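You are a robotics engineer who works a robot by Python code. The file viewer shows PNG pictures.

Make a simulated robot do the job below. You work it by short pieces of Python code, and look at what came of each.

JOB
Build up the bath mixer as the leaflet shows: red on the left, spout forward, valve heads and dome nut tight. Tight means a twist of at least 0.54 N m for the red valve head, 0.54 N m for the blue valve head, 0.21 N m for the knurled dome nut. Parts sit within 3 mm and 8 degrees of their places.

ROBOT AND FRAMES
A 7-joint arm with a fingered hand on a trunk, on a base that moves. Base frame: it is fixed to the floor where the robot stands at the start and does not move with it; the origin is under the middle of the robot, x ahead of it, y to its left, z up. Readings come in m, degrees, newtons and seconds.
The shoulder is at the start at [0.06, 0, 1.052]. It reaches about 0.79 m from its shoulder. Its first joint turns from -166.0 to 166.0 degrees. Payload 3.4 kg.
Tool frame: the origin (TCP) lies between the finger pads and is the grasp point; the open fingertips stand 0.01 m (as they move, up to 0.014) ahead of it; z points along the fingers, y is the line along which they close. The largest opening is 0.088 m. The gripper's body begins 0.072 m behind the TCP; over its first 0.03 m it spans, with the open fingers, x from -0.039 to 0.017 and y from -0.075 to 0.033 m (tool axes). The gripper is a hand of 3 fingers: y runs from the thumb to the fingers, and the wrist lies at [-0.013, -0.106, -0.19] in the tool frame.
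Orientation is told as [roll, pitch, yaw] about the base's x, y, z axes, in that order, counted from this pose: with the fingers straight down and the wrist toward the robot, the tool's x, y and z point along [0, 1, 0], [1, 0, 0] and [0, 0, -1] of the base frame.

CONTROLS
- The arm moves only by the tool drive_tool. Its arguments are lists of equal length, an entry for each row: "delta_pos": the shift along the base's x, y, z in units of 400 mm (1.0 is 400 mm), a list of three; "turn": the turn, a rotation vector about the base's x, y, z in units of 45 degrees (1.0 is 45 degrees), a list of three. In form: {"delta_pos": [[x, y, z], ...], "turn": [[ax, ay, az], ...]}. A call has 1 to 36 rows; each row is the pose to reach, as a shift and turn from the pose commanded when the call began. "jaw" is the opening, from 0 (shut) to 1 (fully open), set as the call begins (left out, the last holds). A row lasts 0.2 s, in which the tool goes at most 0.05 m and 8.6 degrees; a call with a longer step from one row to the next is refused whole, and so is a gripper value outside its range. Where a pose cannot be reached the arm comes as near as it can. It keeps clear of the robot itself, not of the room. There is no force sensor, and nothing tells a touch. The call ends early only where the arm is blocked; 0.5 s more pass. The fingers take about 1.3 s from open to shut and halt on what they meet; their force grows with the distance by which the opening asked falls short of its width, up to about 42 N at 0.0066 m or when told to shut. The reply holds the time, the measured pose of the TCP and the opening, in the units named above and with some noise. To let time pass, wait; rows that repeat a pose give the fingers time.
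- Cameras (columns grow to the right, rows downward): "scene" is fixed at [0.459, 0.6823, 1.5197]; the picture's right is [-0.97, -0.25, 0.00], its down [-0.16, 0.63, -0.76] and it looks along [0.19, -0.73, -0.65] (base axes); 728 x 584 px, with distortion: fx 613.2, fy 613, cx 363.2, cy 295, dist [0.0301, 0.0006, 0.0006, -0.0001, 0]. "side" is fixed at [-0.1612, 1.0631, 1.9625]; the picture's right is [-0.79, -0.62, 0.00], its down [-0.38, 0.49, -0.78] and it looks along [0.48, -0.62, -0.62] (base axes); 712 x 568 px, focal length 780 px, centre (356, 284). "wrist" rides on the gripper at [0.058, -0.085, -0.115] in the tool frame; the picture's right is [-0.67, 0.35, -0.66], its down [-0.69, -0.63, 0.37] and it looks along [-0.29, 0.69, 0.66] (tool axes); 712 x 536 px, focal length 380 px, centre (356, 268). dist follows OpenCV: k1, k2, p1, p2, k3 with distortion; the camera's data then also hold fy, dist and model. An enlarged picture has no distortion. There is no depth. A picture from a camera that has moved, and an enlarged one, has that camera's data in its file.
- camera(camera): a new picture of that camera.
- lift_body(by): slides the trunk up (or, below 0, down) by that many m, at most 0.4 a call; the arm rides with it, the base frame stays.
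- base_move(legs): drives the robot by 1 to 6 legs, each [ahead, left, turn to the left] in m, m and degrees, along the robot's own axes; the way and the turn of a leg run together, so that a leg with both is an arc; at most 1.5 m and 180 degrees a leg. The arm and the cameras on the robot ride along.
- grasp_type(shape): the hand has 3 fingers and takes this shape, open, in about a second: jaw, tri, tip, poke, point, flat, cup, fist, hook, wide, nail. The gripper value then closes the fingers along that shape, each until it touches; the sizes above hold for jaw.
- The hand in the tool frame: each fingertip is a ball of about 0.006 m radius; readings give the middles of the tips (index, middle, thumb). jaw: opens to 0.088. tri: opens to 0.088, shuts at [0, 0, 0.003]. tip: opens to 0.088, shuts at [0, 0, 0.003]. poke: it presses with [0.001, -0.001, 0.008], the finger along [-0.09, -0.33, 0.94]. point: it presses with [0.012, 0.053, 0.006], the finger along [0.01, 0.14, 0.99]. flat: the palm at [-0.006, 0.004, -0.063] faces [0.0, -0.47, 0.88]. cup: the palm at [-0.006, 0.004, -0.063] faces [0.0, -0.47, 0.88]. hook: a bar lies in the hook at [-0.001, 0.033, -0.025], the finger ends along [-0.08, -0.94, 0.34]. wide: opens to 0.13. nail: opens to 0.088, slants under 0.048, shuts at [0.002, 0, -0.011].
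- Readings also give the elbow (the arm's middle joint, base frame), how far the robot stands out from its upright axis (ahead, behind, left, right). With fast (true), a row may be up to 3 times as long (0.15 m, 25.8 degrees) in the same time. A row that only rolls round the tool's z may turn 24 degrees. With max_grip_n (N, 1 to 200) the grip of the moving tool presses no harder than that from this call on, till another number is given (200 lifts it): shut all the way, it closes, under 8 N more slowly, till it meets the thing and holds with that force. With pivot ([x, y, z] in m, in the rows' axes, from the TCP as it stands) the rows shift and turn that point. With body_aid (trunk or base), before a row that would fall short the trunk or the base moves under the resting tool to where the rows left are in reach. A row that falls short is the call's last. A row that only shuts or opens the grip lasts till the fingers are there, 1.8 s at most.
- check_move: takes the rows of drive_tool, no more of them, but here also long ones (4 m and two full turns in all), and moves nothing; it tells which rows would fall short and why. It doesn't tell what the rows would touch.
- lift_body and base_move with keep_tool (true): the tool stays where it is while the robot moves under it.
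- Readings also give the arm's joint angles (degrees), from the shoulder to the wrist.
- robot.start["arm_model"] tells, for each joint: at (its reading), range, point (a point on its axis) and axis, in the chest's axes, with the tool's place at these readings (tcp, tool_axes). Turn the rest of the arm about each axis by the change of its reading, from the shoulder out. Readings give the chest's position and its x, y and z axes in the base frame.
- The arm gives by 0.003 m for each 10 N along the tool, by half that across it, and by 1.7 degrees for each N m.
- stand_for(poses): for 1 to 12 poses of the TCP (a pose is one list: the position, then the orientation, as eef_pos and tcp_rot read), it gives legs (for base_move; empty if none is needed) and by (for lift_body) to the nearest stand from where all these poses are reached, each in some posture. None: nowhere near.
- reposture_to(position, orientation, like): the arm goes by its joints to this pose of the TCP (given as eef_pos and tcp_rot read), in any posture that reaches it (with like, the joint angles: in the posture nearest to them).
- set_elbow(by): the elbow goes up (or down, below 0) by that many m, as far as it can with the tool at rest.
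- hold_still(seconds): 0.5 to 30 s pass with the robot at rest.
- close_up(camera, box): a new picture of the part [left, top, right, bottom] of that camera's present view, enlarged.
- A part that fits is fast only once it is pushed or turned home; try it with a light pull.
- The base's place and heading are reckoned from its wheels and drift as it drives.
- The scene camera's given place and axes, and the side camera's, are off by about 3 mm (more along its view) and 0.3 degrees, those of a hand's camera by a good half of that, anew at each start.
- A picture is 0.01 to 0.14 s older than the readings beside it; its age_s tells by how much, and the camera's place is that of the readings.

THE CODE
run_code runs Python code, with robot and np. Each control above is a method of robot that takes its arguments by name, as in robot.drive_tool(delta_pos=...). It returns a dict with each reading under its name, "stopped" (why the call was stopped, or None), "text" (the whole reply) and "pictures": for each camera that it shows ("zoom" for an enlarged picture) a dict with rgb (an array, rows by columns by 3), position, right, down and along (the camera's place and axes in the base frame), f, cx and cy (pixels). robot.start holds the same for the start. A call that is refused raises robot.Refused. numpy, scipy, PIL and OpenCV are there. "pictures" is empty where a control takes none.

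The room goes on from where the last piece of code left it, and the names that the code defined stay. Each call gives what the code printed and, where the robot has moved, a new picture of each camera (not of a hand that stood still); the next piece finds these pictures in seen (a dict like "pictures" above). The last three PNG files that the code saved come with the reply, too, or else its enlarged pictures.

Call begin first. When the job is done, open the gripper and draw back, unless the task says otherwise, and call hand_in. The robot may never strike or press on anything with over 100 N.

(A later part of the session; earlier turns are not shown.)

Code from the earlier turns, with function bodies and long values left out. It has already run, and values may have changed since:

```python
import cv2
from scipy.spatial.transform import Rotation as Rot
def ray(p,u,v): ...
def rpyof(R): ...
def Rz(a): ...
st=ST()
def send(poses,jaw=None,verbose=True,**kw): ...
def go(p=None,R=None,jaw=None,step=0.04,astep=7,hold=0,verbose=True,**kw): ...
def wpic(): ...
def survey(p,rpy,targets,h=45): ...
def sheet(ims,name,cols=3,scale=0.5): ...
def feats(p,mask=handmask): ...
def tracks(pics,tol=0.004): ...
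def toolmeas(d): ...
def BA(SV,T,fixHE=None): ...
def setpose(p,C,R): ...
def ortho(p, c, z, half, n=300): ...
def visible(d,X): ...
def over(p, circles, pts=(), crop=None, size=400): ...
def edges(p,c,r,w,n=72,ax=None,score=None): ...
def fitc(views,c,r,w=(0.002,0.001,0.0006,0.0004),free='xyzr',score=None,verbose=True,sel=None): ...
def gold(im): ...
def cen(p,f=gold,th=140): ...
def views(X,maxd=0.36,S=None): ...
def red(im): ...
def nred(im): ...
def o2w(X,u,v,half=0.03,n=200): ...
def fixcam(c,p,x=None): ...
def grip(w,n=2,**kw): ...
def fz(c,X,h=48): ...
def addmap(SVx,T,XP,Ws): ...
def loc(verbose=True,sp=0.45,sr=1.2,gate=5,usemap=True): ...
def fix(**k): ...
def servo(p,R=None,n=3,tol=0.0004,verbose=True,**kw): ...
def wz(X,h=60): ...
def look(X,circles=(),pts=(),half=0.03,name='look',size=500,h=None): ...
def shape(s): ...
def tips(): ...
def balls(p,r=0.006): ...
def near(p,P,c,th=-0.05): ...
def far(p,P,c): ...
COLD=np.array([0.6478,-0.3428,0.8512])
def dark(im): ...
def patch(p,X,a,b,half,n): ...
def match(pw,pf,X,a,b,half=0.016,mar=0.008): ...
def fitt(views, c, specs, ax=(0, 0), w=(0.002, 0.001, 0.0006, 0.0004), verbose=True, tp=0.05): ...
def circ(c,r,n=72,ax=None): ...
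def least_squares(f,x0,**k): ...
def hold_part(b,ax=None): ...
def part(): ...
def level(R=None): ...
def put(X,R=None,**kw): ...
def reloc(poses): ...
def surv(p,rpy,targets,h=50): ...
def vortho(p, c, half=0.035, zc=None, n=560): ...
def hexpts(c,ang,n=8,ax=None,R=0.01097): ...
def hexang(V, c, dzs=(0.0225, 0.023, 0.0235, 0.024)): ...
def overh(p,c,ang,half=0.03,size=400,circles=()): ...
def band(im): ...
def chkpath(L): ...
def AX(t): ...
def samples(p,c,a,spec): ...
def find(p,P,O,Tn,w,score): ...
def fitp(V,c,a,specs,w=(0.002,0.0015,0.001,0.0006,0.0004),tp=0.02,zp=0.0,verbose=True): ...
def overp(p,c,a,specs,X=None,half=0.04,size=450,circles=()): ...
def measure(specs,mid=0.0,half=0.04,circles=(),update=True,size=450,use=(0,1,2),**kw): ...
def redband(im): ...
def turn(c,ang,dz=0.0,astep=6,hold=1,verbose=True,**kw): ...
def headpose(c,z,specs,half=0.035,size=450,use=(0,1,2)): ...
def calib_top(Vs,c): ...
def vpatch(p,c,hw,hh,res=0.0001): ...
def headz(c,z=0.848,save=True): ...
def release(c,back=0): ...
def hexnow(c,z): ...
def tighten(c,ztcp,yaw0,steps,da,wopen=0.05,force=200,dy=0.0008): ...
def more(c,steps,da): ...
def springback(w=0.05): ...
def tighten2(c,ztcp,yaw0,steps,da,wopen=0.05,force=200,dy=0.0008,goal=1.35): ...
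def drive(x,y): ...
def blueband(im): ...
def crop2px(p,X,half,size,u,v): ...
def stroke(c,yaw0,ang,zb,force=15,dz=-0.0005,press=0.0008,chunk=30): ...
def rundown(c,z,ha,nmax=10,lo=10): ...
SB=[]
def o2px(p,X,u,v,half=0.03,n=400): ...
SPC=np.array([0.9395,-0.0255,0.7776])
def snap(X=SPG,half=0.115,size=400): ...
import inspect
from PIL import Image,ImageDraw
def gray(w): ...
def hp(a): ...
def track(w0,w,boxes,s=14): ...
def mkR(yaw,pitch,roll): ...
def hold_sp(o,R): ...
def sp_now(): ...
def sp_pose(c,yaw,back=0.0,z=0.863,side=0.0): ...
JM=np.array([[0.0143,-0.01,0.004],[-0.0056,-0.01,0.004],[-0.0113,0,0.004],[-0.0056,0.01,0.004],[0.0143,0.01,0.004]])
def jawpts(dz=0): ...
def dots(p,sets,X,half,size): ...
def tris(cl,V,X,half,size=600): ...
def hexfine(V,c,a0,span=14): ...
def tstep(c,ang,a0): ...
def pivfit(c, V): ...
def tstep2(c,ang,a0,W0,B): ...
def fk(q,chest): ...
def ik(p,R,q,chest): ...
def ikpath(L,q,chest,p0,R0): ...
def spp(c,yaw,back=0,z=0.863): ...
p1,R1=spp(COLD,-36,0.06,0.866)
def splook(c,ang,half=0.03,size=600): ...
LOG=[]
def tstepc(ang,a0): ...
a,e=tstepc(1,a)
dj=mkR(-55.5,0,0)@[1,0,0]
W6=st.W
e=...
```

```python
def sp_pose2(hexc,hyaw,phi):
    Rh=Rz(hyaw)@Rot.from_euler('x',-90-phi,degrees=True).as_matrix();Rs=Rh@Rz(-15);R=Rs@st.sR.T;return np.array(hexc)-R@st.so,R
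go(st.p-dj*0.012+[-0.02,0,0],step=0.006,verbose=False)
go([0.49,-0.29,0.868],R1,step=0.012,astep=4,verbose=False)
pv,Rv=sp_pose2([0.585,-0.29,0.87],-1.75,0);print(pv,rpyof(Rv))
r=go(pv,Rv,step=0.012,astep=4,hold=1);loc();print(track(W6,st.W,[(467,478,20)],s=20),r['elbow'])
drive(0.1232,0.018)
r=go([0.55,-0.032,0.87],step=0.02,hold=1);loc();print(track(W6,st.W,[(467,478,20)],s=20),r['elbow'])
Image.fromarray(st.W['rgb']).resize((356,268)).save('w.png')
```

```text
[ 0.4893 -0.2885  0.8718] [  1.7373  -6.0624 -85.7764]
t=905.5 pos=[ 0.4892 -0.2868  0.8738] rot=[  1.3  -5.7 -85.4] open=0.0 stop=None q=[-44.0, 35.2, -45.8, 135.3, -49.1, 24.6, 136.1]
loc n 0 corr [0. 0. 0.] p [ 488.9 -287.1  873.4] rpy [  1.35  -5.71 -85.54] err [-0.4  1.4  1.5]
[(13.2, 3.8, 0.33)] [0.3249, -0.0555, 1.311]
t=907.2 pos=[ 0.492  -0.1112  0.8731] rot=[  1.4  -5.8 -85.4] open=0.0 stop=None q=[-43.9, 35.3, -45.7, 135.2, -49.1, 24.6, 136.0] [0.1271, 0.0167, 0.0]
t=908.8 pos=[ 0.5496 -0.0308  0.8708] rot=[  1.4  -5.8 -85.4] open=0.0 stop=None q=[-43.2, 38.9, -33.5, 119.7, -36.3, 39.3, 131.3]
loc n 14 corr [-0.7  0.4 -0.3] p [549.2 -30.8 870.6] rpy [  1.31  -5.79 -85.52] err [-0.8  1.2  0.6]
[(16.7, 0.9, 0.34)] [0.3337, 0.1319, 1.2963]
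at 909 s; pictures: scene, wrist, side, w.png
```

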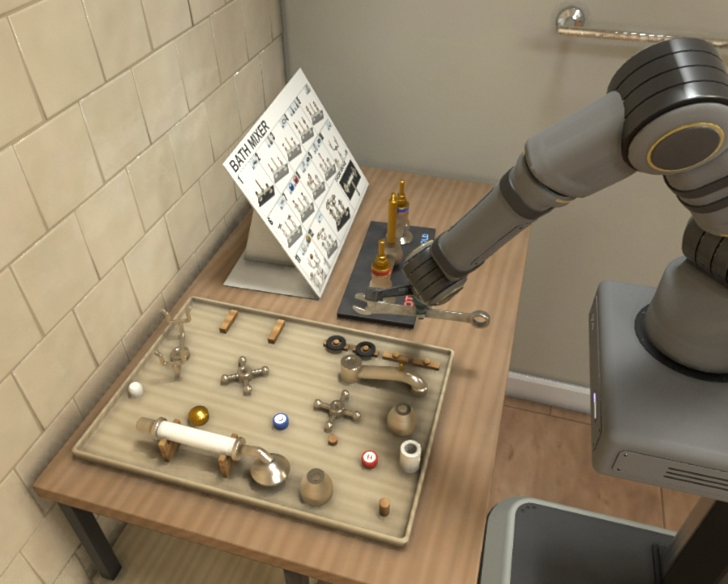

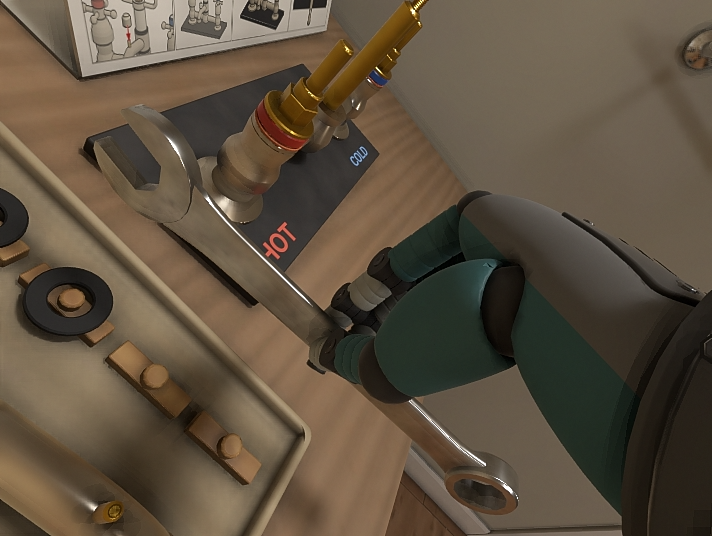

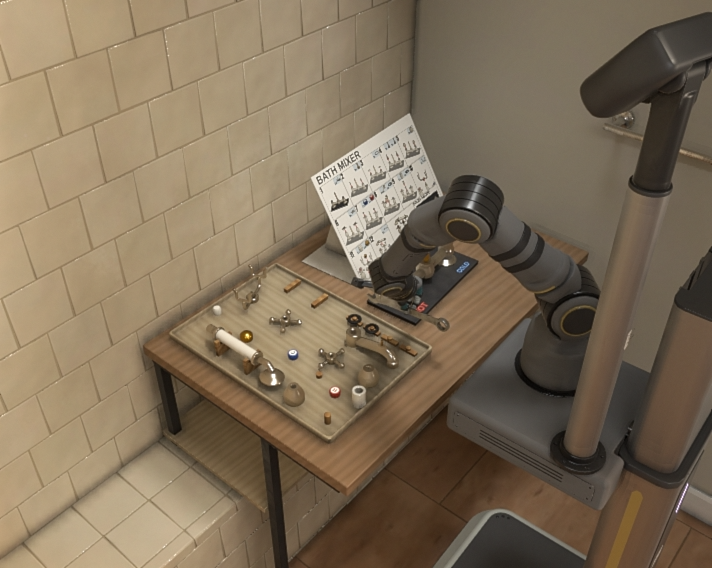

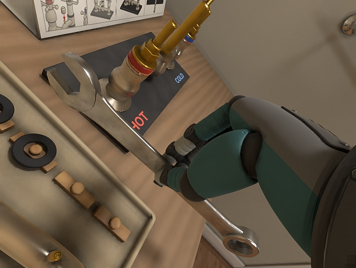

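```python
print(st.last['chest position'],st.last['trunk travel left (down, up)'])
assert st.last['chest position'][2]>1.10
drive(0.318,0.018)
send([(st.p,st.R)],verbose=False);fix()
p,R=sp_pose2([0.9395,-0.032,0.845],-1.75,15)
print(chkpath([(p,R),sp_pose2([0.9395,-0.032,0.785],-1.75,20)]))
go(p+[-0.03,0,0.015],R,step=0.02,astep=4,verbose=False);go(p,R,step=0.01,hold=1);loc()
Xo=sp_now()[0];Xr=st.mp+st.mR@np.array([-0.092,0,0.002])
Vo=look(Xo,name=None,half=0.035);Vr=look(Xr,name=None,half=0.035)
sheet([dots(p,[jawpts()],Xo,0.035,600) for p in Vo]+[over(p,(),crop=(Xr,0.035),size=600) for p in Vr],'look',3,1)
```

```text
[0.1263, 0.0198, 1.1095] [-0.584, 0.006]
t=910.4 pos=[ 0.7423 -0.0297  0.87  ] rot=[  1.4  -5.8 -85.4] open=0.0 stop=None q=[-43.1, 38.9, -33.5, 119.7, -36.3, 39.2, 131.2] [0.3207, 0.0195, 0.3]
loc n 0 corr [0. 0. 0.] p [743.8 -31.1 870.1] rpy [  1.41  -5.76 -85.51] err [ 1.5 -1.4  0.1]
(3, 'every row is in reach')
t=913.3 pos=[ 0.8425 -0.0287  0.8467] rot=[ -0.3 -21.  -85.1] open=0.0 stop=None q=[-37.6, 64.5, -31.0, 84.7, -33.7, 57.0, 128.2]
loc n 0 corr [0. 0. 0.] p [843.3 -29.9 845.9] rpy [ -0.32 -20.94 -85.25] err [-0.5  0.1 -1.2]
at 913 s; pictures: scene, wrist, side, look.png
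```

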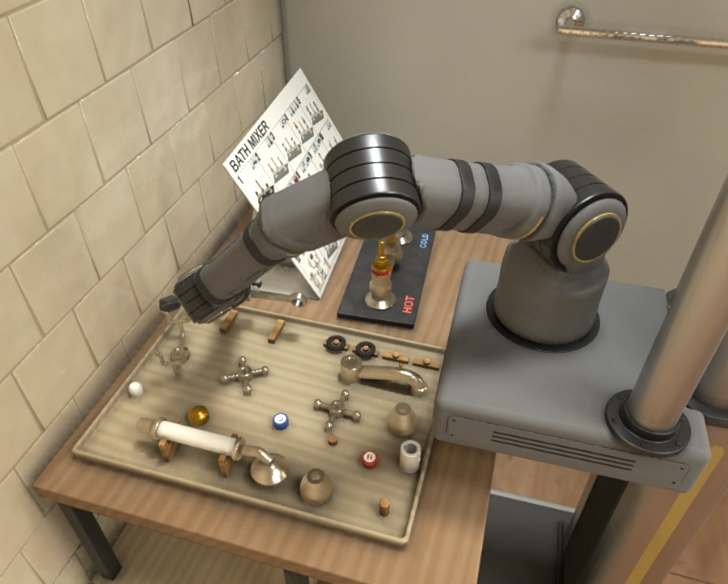

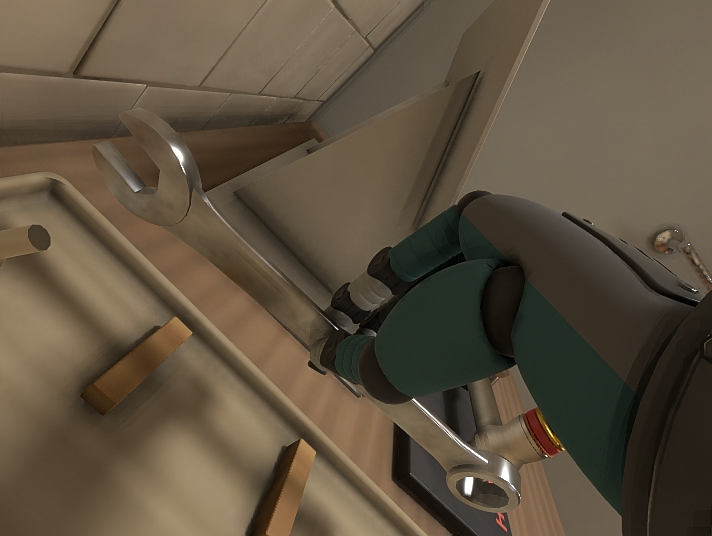

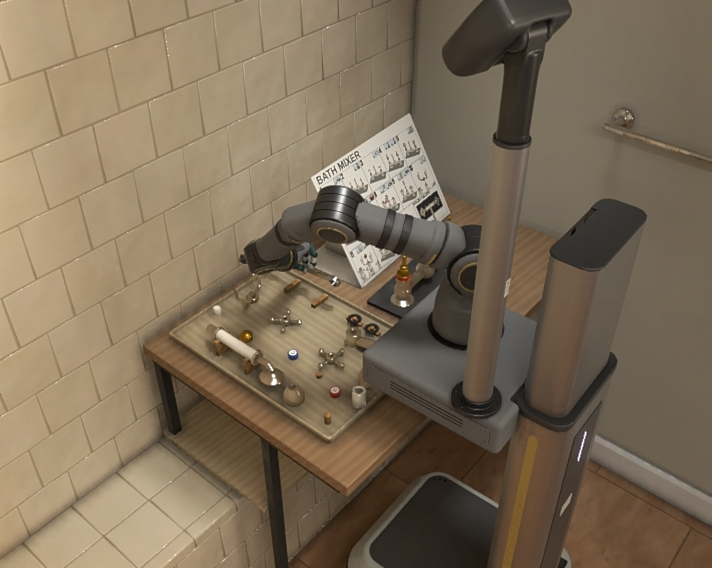

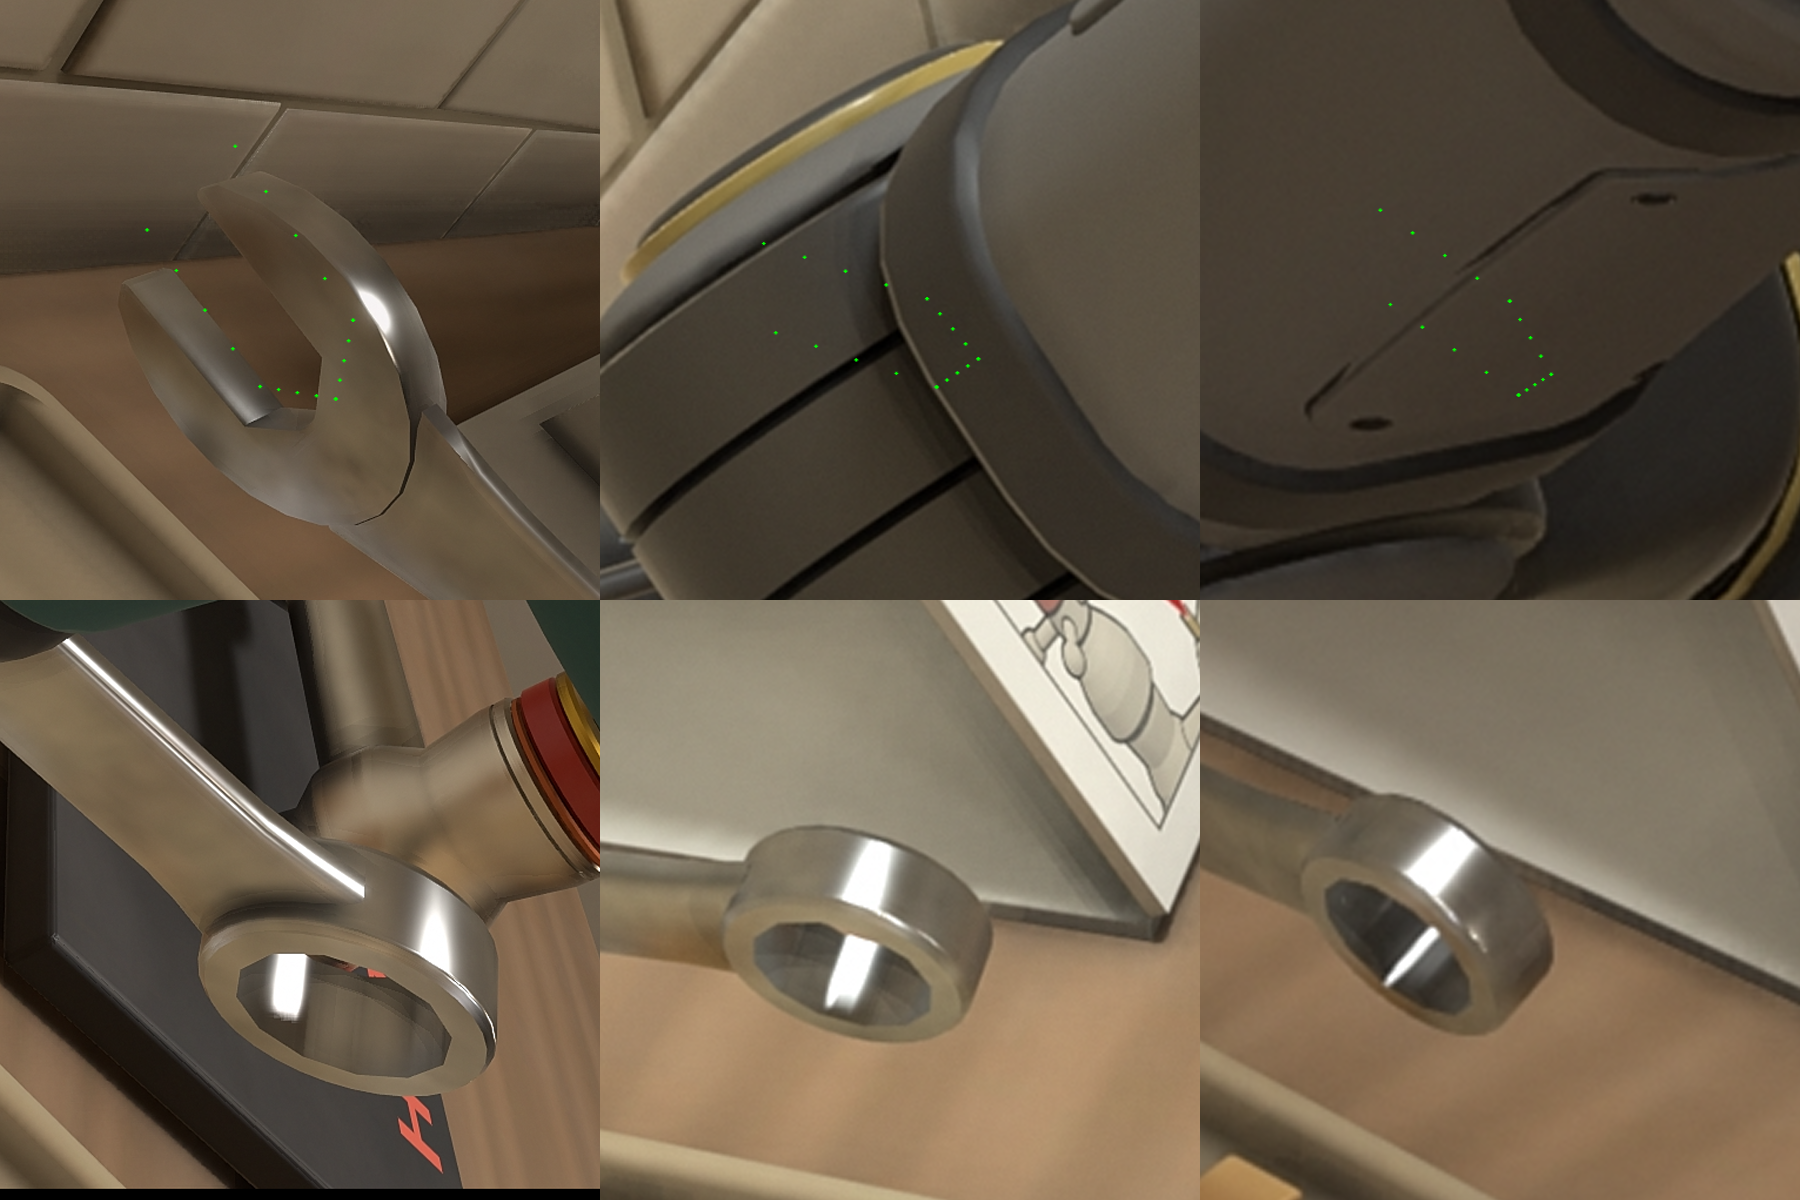

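```python
ringS=Rz(15)@np.array([-0.1868,0,0])+[0,0,0.006]
obs=[(Vo[0],Xo,JM[0],(203,193)),(Vo[0],Xo,JM[1],(321,356)),(Vo[0],Xo,JM[3],(246,426)),(Vo[0],Xo,JM[4],(124,287)),(Vr[0],Xr,ringS,(343,415)),(Vr[1],Xr,ringS,(242,367)),(Vr[2],Xr,ringS,(196,346))]
o0,Rs0=sp_now()
def f(x):
    R=Rot.from_rotvec(x[3:]*0.01).as_matrix()@Rs0;o=o0+x[:3]*1e-3;e=[]
    for p,Xc,P,uv in obs:
        _,u,v=crop2px(p,Xc,0.035,600,*uv);oo,d=ray(p,u,v);w=o+R@P-oo;e.append((w-d*(w@d))*1e3)
    return np.concatenate(e)
s=least_squares(f,np.zeros(6));print(np.round(s.x,1),np.round(abs(s.fun).max(),2))
o=o0+s.x[:3]*1e-3;Rs=Rot.from_rotvec(s.x[3:]*0.01).as_matrix()@Rs0;hold_sp(o,Rs)
Rh_=Rs@Rz(15);print(o,Rh_[:,0],Rh_[:,2])
fix(verbose=False)
p,R=sp_pose2([0.937,-0.029,0.80],-1.75,17);print(p,rpyof(R),'camera',p+R@np.array([0.058,-0.085,-0.115]))
servo(p,R,step=0.008)
Vs=[fz('scene',np.array([0.88,0.03,0.8]),75),fz('side',np.array([0.88,0.03,0.8]),55)]
sheet([cv2.resize(v['rgb'],(712,568)) for v in Vs],'look',2,1)
```

```text
[-0.  -1.9 -7.7  0.3  6.9 -0.6] 0.42
[ 0.9389 -0.0338  0.8354] [ 0.9964 -0.0369 -0.076 ] [ 0.0161  0.966  -0.2581]
[ 0.8408 -0.0255  0.8032] [  4.1301 -23.3935 -86.483 ] camera [0.8826 0.1025 0.8785]
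servo 2 [840.6 -24.8 803. ] [  3.69 -23.4  -86.64] open 0.0 q [-39.8, 72.8, -31.5, 82.5, -33.6, 54.5, 136.9]
at 916 s; pictures: scene, wrist, side, look.png
```

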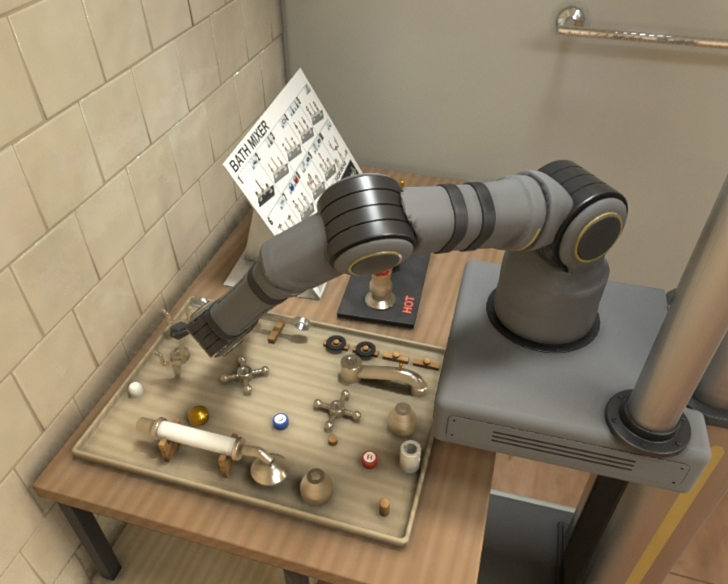

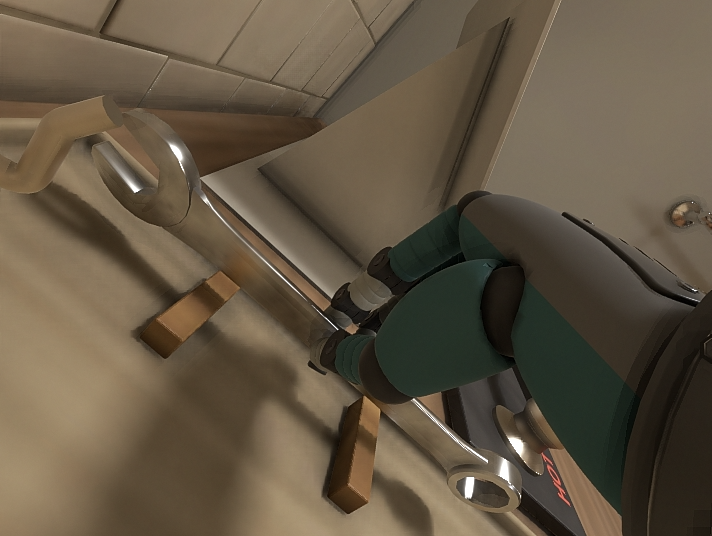

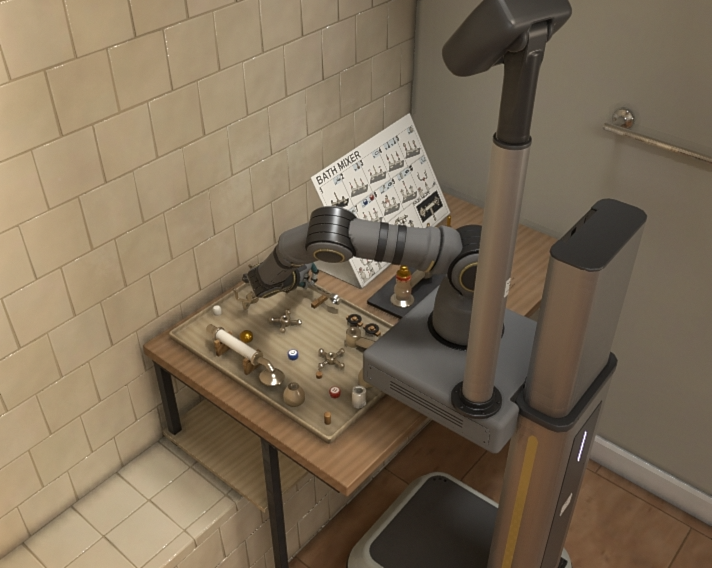

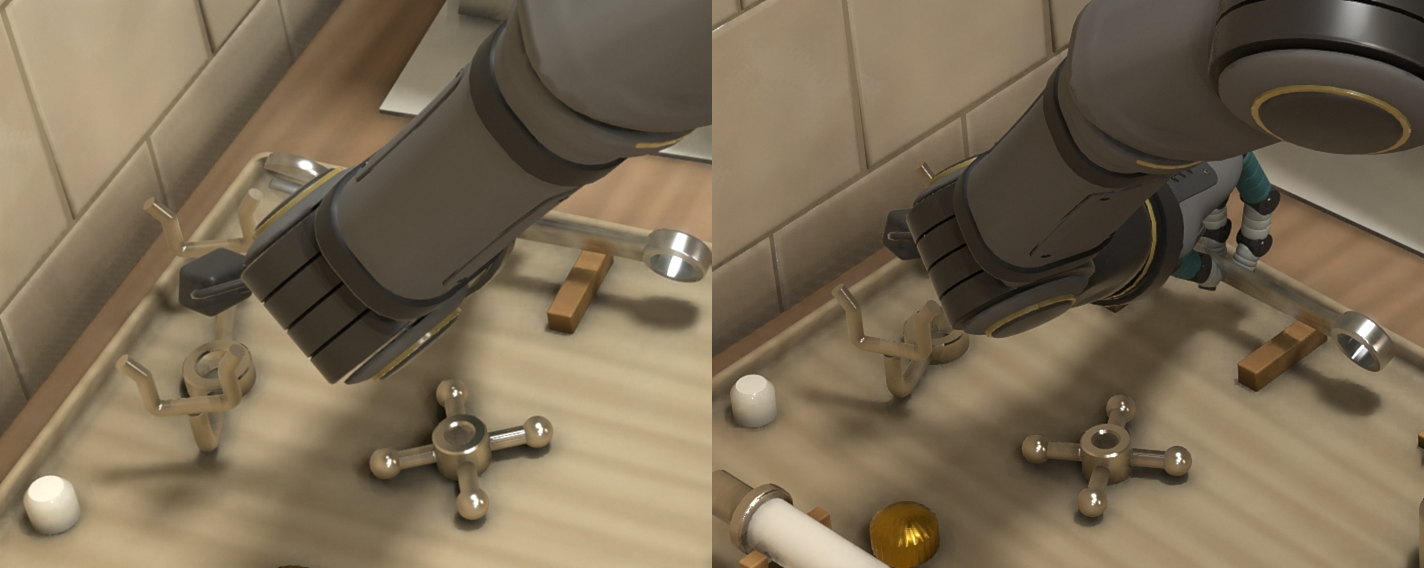

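```python
p,R=sp_pose2([0.937,-0.029,0.7868],-1.75,17)
go(p,R,step=0.002,hold=2);loc()
ims=[st.W['rgb'][60:536,60:560]]
for w in (0.008,0.014,0.020,0.026,0.032):
    r=grip(w,2,max_grip_n=6);loc(verbose=False);ims.append(st.W['rgb'][60:536,60:560]);print(w,r['opening'],r['fingertips'])
sheet(ims,'look',3,1)
```

```text
t=918.0 pos=[ 0.84   -0.0252  0.7924] rot=[  4.2 -23.3 -86.1] open=0.0 stop=None q=[-40.0, 74.9, -31.5, 81.8, -33.6, 53.3, 138.3]
loc n 2 corr [0. 0. 0.] p [839.7 -26.6 791.2] rpy [  4.25 -23.33 -86.3 ] err [-1.1 -1.1  1.2]
0.008 0.0116 [[0.0053, 0.0098, 0.0032], [-0.01, 0.0084, 0.0045], [-0.0005, -0.0139, 0.0019]]
0.014 0.0151 [[0.0066, 0.0123, 0.0028], [-0.009, 0.0129, 0.0029], [0.0008, -0.017, 0.0034]]
0.02 0.0201 [[0.0047, 0.0152, 0.003], [-0.0086, 0.0159, 0.0038], [-0.0001, -0.0182, 0.002]]
0.026 0.0249 [[0.0049, 0.0185, 0.0031], [-0.008, 0.0188, 0.003], [-0.0001, -0.0196, 0.0032]]
0.032 0.0308 [[0.0048, 0.0223, 0.0035], [-0.0089, 0.0217, 0.0038], [-0.0009, -0.0229, 0.0016]]
at 923 s; pictures: scene, wrist, side, look.png
```

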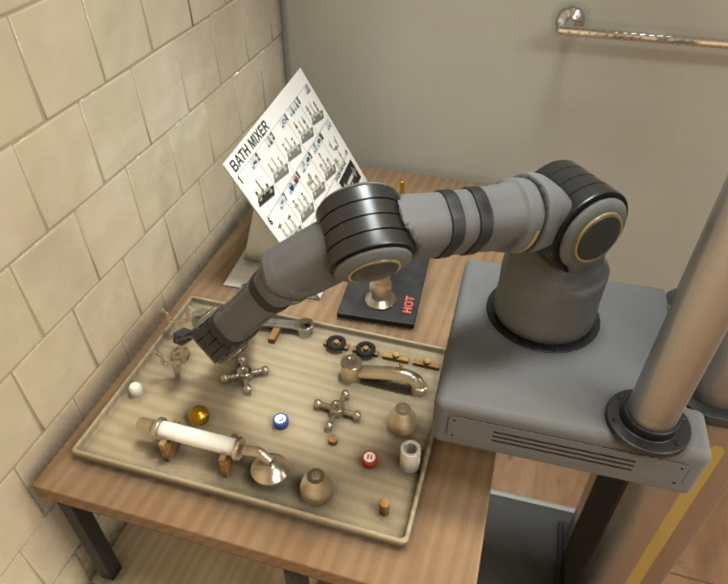

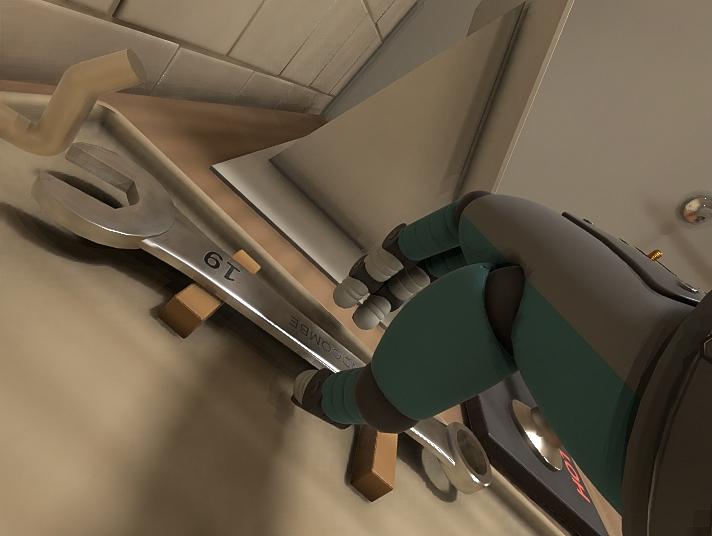

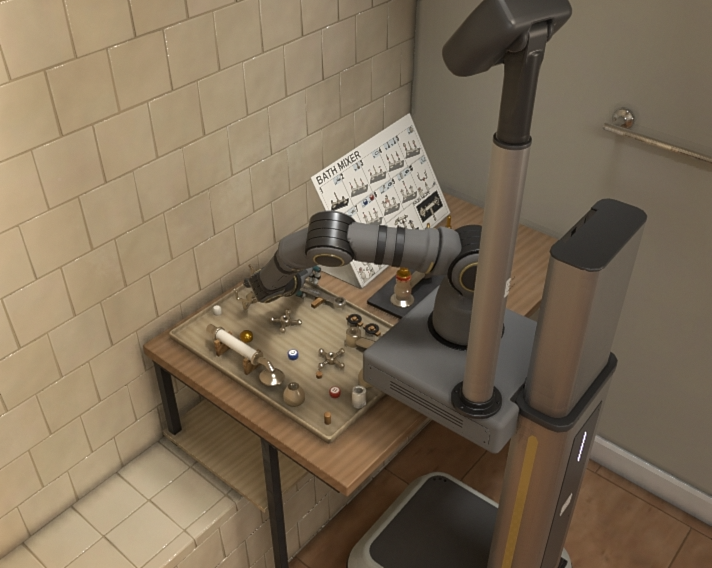

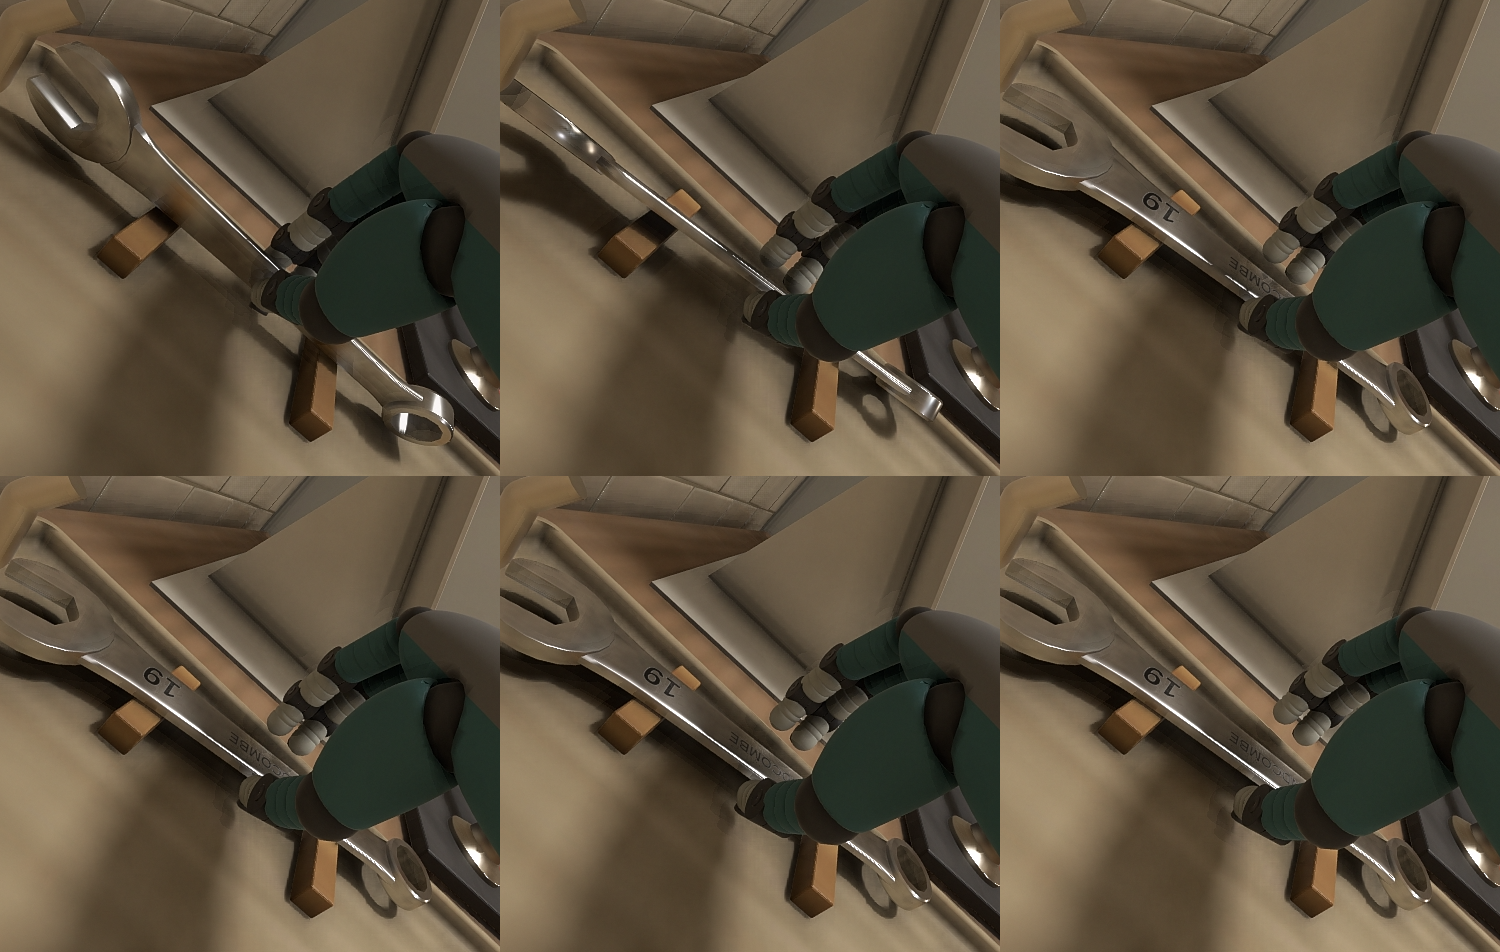

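```python
go(st.p+[0,0.002,0.02],step=0.005,verbose=False)
go([0.83,-0.03,0.90],[0,0,-88],step=0.02,hold=1);loc()
c=np.array([0.85,-0.023,0.78])
im1=dots(dict(st.W),[np.array([SPC,[0.7528,-0.0198,0.7776]])],c,0.13,600)
sheet([ortho(st.W,c,0.7805,0.12,600),ortho(fz('scene',c,100),c,0.7805,0.12,600)],'look',2,1)
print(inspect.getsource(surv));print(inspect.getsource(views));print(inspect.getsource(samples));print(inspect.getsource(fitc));print(type(SB), list(SB.keys()) if isinstance(SB,dict) else len(SB))
```

```text
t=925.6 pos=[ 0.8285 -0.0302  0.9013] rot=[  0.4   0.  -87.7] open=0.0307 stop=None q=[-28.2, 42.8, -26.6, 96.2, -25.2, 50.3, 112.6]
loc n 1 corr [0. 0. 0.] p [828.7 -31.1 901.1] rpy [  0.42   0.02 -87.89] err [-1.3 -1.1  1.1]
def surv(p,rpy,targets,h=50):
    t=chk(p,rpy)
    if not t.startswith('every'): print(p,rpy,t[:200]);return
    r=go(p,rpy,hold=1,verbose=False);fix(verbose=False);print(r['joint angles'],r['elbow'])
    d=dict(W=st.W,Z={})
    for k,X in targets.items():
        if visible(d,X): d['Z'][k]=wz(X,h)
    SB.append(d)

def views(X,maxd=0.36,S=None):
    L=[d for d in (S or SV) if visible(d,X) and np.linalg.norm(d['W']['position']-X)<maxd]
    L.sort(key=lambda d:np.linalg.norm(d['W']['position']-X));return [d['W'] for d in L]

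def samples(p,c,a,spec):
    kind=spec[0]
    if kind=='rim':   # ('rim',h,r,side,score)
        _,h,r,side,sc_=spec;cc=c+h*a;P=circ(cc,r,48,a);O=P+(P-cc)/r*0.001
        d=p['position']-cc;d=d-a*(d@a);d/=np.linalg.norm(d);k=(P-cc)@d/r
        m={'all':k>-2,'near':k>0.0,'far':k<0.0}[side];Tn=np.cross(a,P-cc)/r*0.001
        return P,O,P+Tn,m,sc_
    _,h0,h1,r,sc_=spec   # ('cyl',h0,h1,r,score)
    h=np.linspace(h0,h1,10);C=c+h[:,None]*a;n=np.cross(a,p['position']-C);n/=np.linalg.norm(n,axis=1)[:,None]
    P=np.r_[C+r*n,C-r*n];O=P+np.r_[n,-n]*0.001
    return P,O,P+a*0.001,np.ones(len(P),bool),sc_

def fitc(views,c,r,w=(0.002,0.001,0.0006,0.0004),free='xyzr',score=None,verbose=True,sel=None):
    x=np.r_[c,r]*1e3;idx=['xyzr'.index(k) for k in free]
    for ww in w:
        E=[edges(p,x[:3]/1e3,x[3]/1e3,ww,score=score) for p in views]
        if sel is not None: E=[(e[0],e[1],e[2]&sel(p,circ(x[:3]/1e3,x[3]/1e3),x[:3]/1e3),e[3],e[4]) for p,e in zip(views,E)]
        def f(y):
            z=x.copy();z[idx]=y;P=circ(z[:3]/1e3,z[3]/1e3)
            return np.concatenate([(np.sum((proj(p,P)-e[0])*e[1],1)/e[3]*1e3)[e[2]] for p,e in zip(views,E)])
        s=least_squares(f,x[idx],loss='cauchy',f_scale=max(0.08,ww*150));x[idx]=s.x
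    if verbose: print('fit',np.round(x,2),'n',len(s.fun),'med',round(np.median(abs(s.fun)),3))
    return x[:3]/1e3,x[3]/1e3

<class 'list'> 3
at 926 s; pictures: scene, wrist, side, look.png
```

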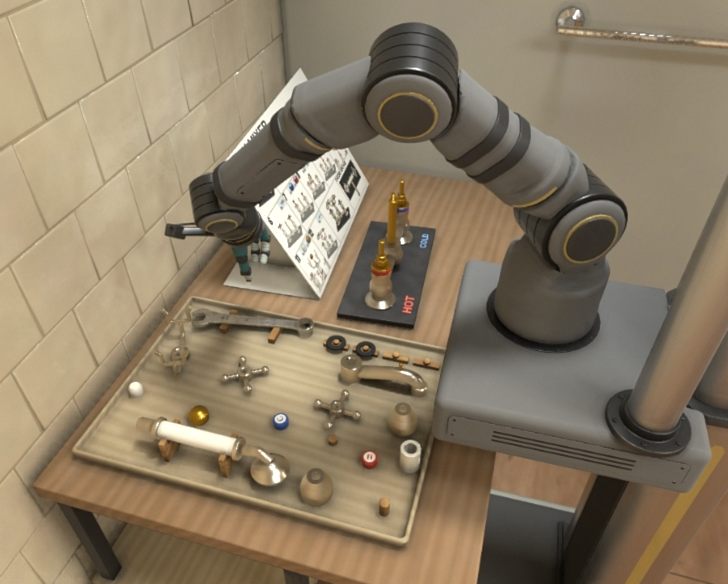

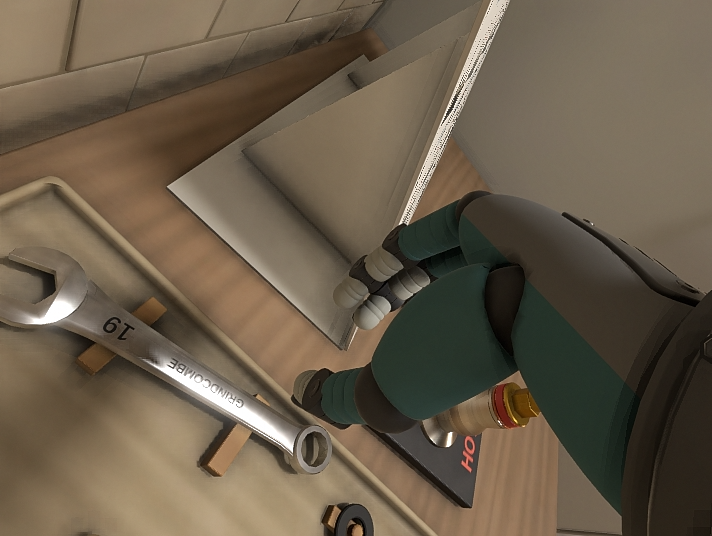

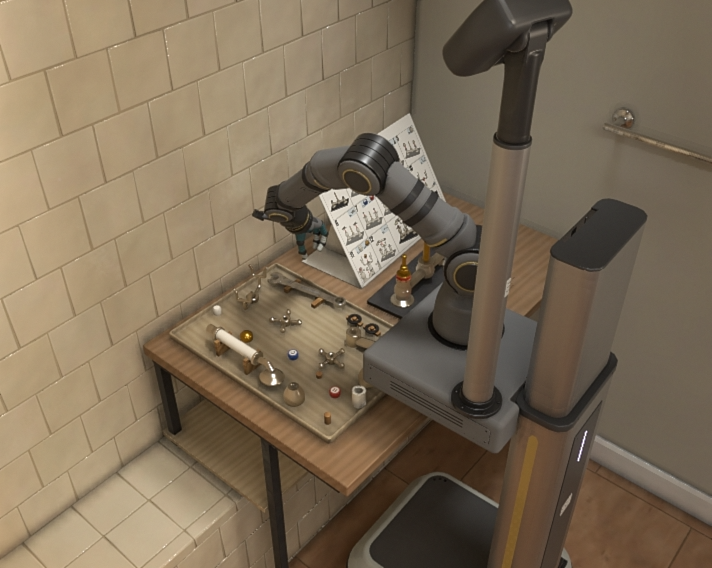

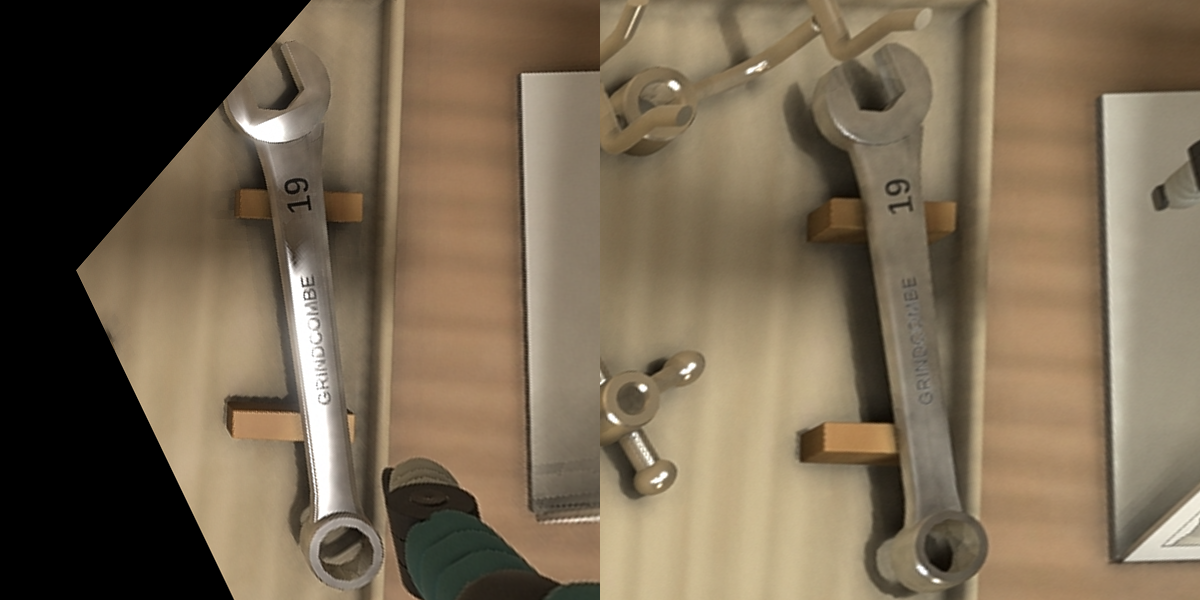

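```python
go([0.80,0.02,0.99],[0,0,-30],step=0.03,verbose=False)
drive(0.125,0.0)
reloc([([0.62,-0.12,1.01],[0,0,-10]),([0.62,-0.2,1.01],[0,0,0])])
print(st.last['joint angles'],st.last['elbow'])
shape('tri')
SH1=np.array([0.6349,0.2510,0.803]);SH2=np.array([0.5463,0.1135,0.802])
go([0.546,0.11,0.99],[0,0,0],verbose=False)
grip(0.062,2,max_grip_n=12)
servo(SH2+[0,0,0.05],[0,0,0],step=0.03)
X=SH2-[0,0,0.018]
V=look(X,[(SH2,0.012),(SH2-[0,0,0.0375],0.023)],half=0.035,size=600)
sheet([vortho(p,X,0.035,n=600) for p in V[1:]],'v',2,1)
```

```text
t=929.8 pos=[ 0.6006 -0.0016  0.9909] rot=[  0.4  -0.2 -30. ] open=0.0307 stop=None q=[-32.4, 8.5, -26.6, 124.4, -46.9, 23.9, 76.5] [0.1233, 0.0003, -0.4]
loc n 135 corr [-0.9  0.5 -0. ] p [ 619.3 -118.7 1010.7] rpy [-0.08  0.03 -9.94] err [-0.7  1.3  0.7]
loc n 217 corr [-0.4 -0.2  0.5] p [ 619.4 -200.3 1011.1] rpy [0.08 0.28 0.3 ] err [-0.6 -0.3  1.1]
[[-0.0445  0.0426  0.0345]
 [ 0.1613  0.0193  0.1142]]
[[-1.209  -1.0065  0.0103]
 [-1.047  -1.6983  0.512 ]]
loc n 190 corr [ 0.  -0.1  0.1] p [ 619.4 -200.1 1010.9] rpy [0.04 0.26 0.26] err [-0.6 -0.1  0.9]
[39.6, 19.7, 8.1, 104.1, 35.3, 29.2, -60.1] [0.2757, -0.0696, 1.3441]
servo 2 [544.9 114.3 852.9] [0.09 0.19 0.39] open 0.0625 q [11.6, 31.3, 32.5, 135.0, -130.2, 30.3, 137.6]
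at 939 s; pictures: scene, wrist, side, look.png, v.png
```

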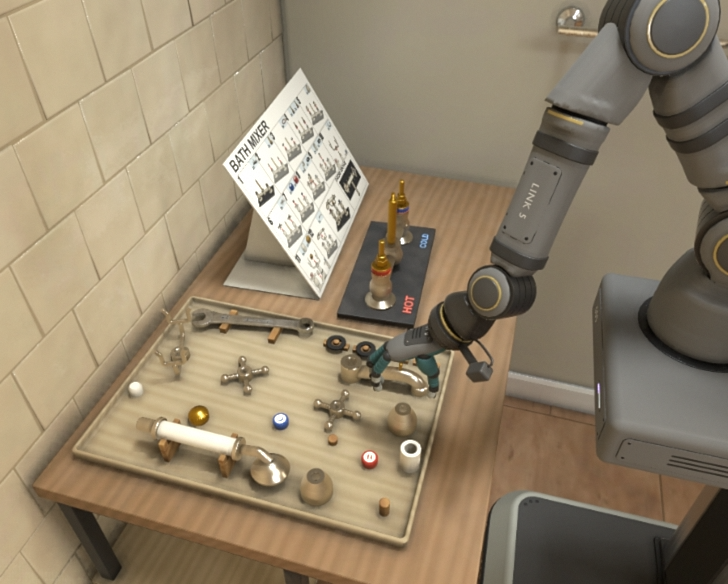

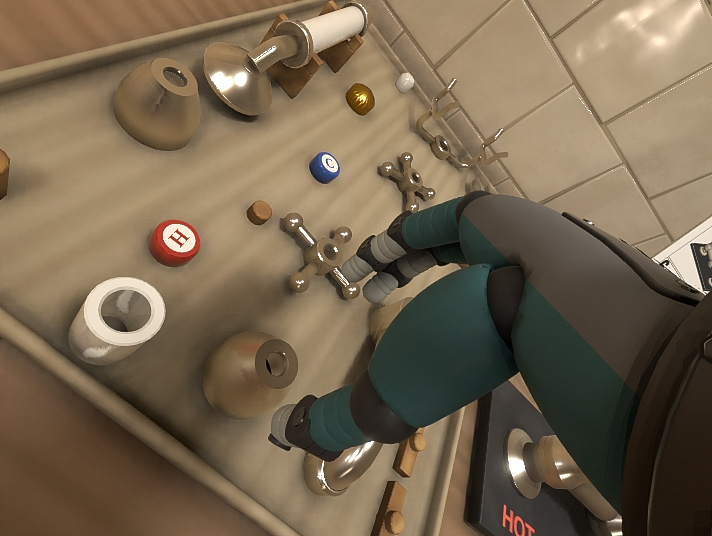

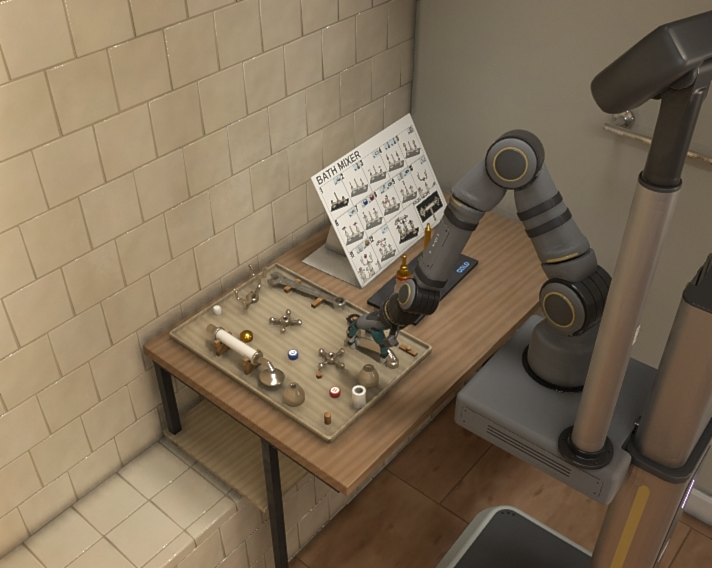

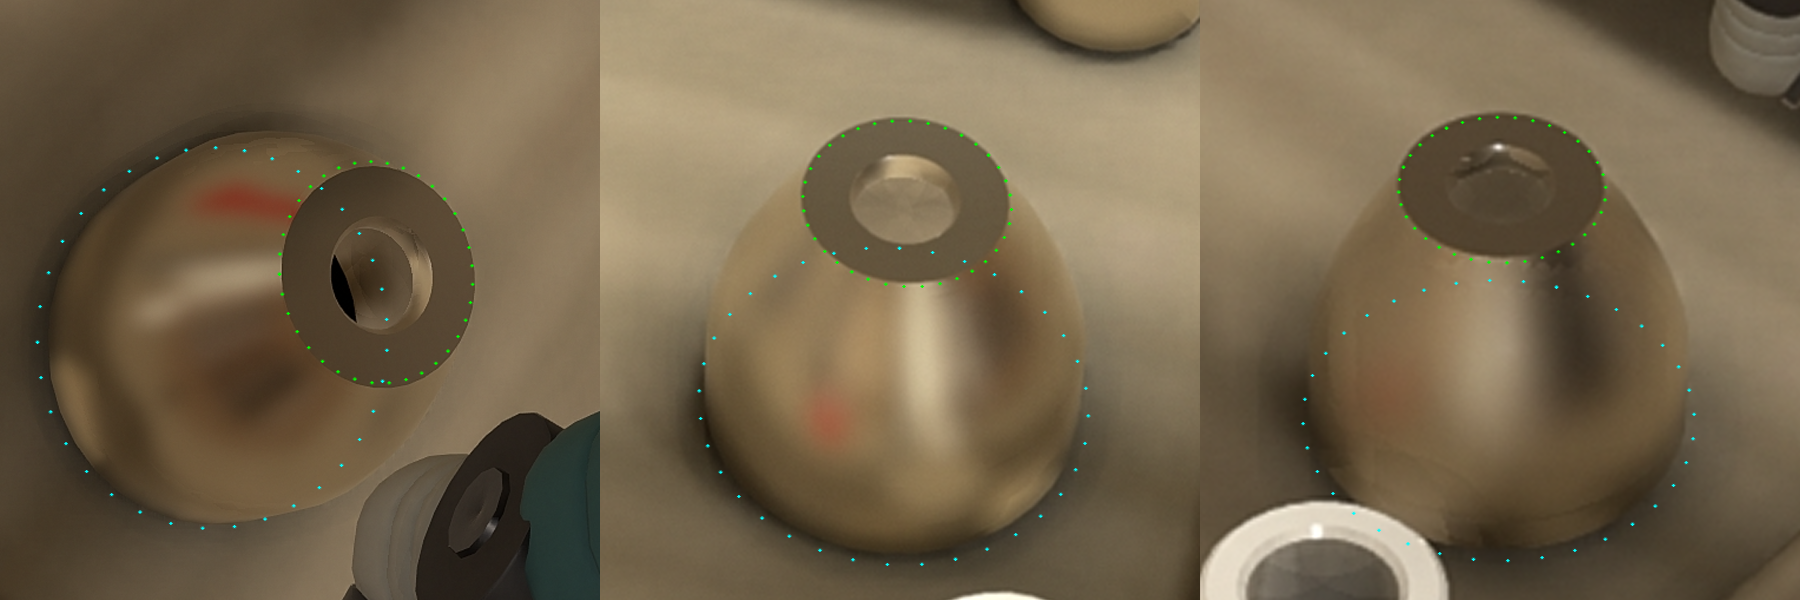

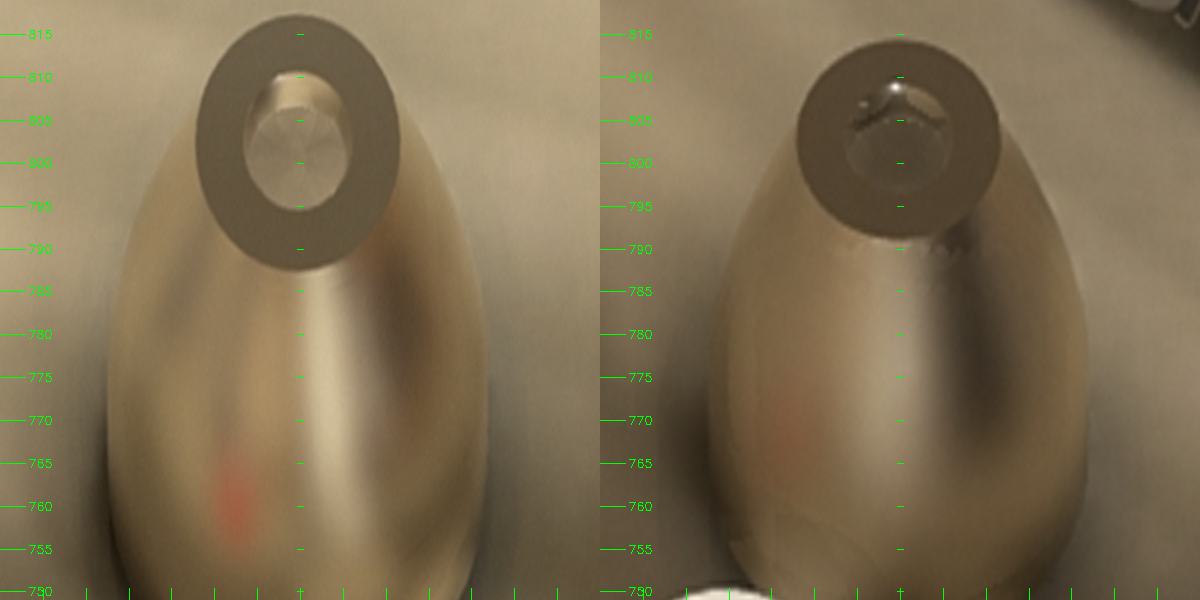

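```python
SH2[2]=0.8025
servo([SH2[0],SH2[1],0.7785],[0,0,0],step=0.01)
r=grip(0.0,6,max_grip_n=6);print(r['opening'],r['fingertips'])
r=grip(0.0,3,max_grip_n=12);print(r['opening'],r['fingertips'])
loc();hold_part(SH2)
go(st.p+[0,0,0.03],step=0.008,hold=1);loc()
SHS=[('rim',0.0,0.012,'all',None),('rim',0.0,0.0062,'near',None),('cyl',-0.036,-0.030,0.0221,None)]
b,a=measure(SHS,mid=-0.018,half=0.035,size=550,update=False)
```

```text
servo 2 [546.  114.3 778.9] [ 0.04 -0.16 -0.12] open 0.0625 q [11.3, 51.0, 30.1, 128.8, -144.0, 42.2, 143.9]
0.0382 [[0.0073, 0.0232, 0.003], [-0.007, 0.0246, 0.0031], [-0.0004, -0.0284, 0.0011]]
0.036 [[0.0079, 0.0227, 0.0033], [-0.007, 0.0246, 0.0031], [-0.001, -0.0263, 0.0031]]
loc n 2 corr [0. 0. 0.] p [546.  114.2 778.9] rpy [ 0.04 -0.16 -0.12] err [ 0.1 -0.1  0. ]
t=946.7 pos=[0.5478 0.1141 0.809 ] rot=[-0.1 -0.2 -0.2] open=0.036 stop=None q=[11.1, 43.2, 31.0, 131.7, -139.3, 38.1, 142.7]
loc n 2 corr [0. 0. 0.] p [546.8 113.8 808.6] rpy [-0.08 -0.17 -0.13] err [ 0.9 -0.5 -0.3]
fitp [545.15 112.8  832.02  -0.01  -0.37] n 216 med 0.082
at 947 s; pictures: scene, wrist, side, look.png
```

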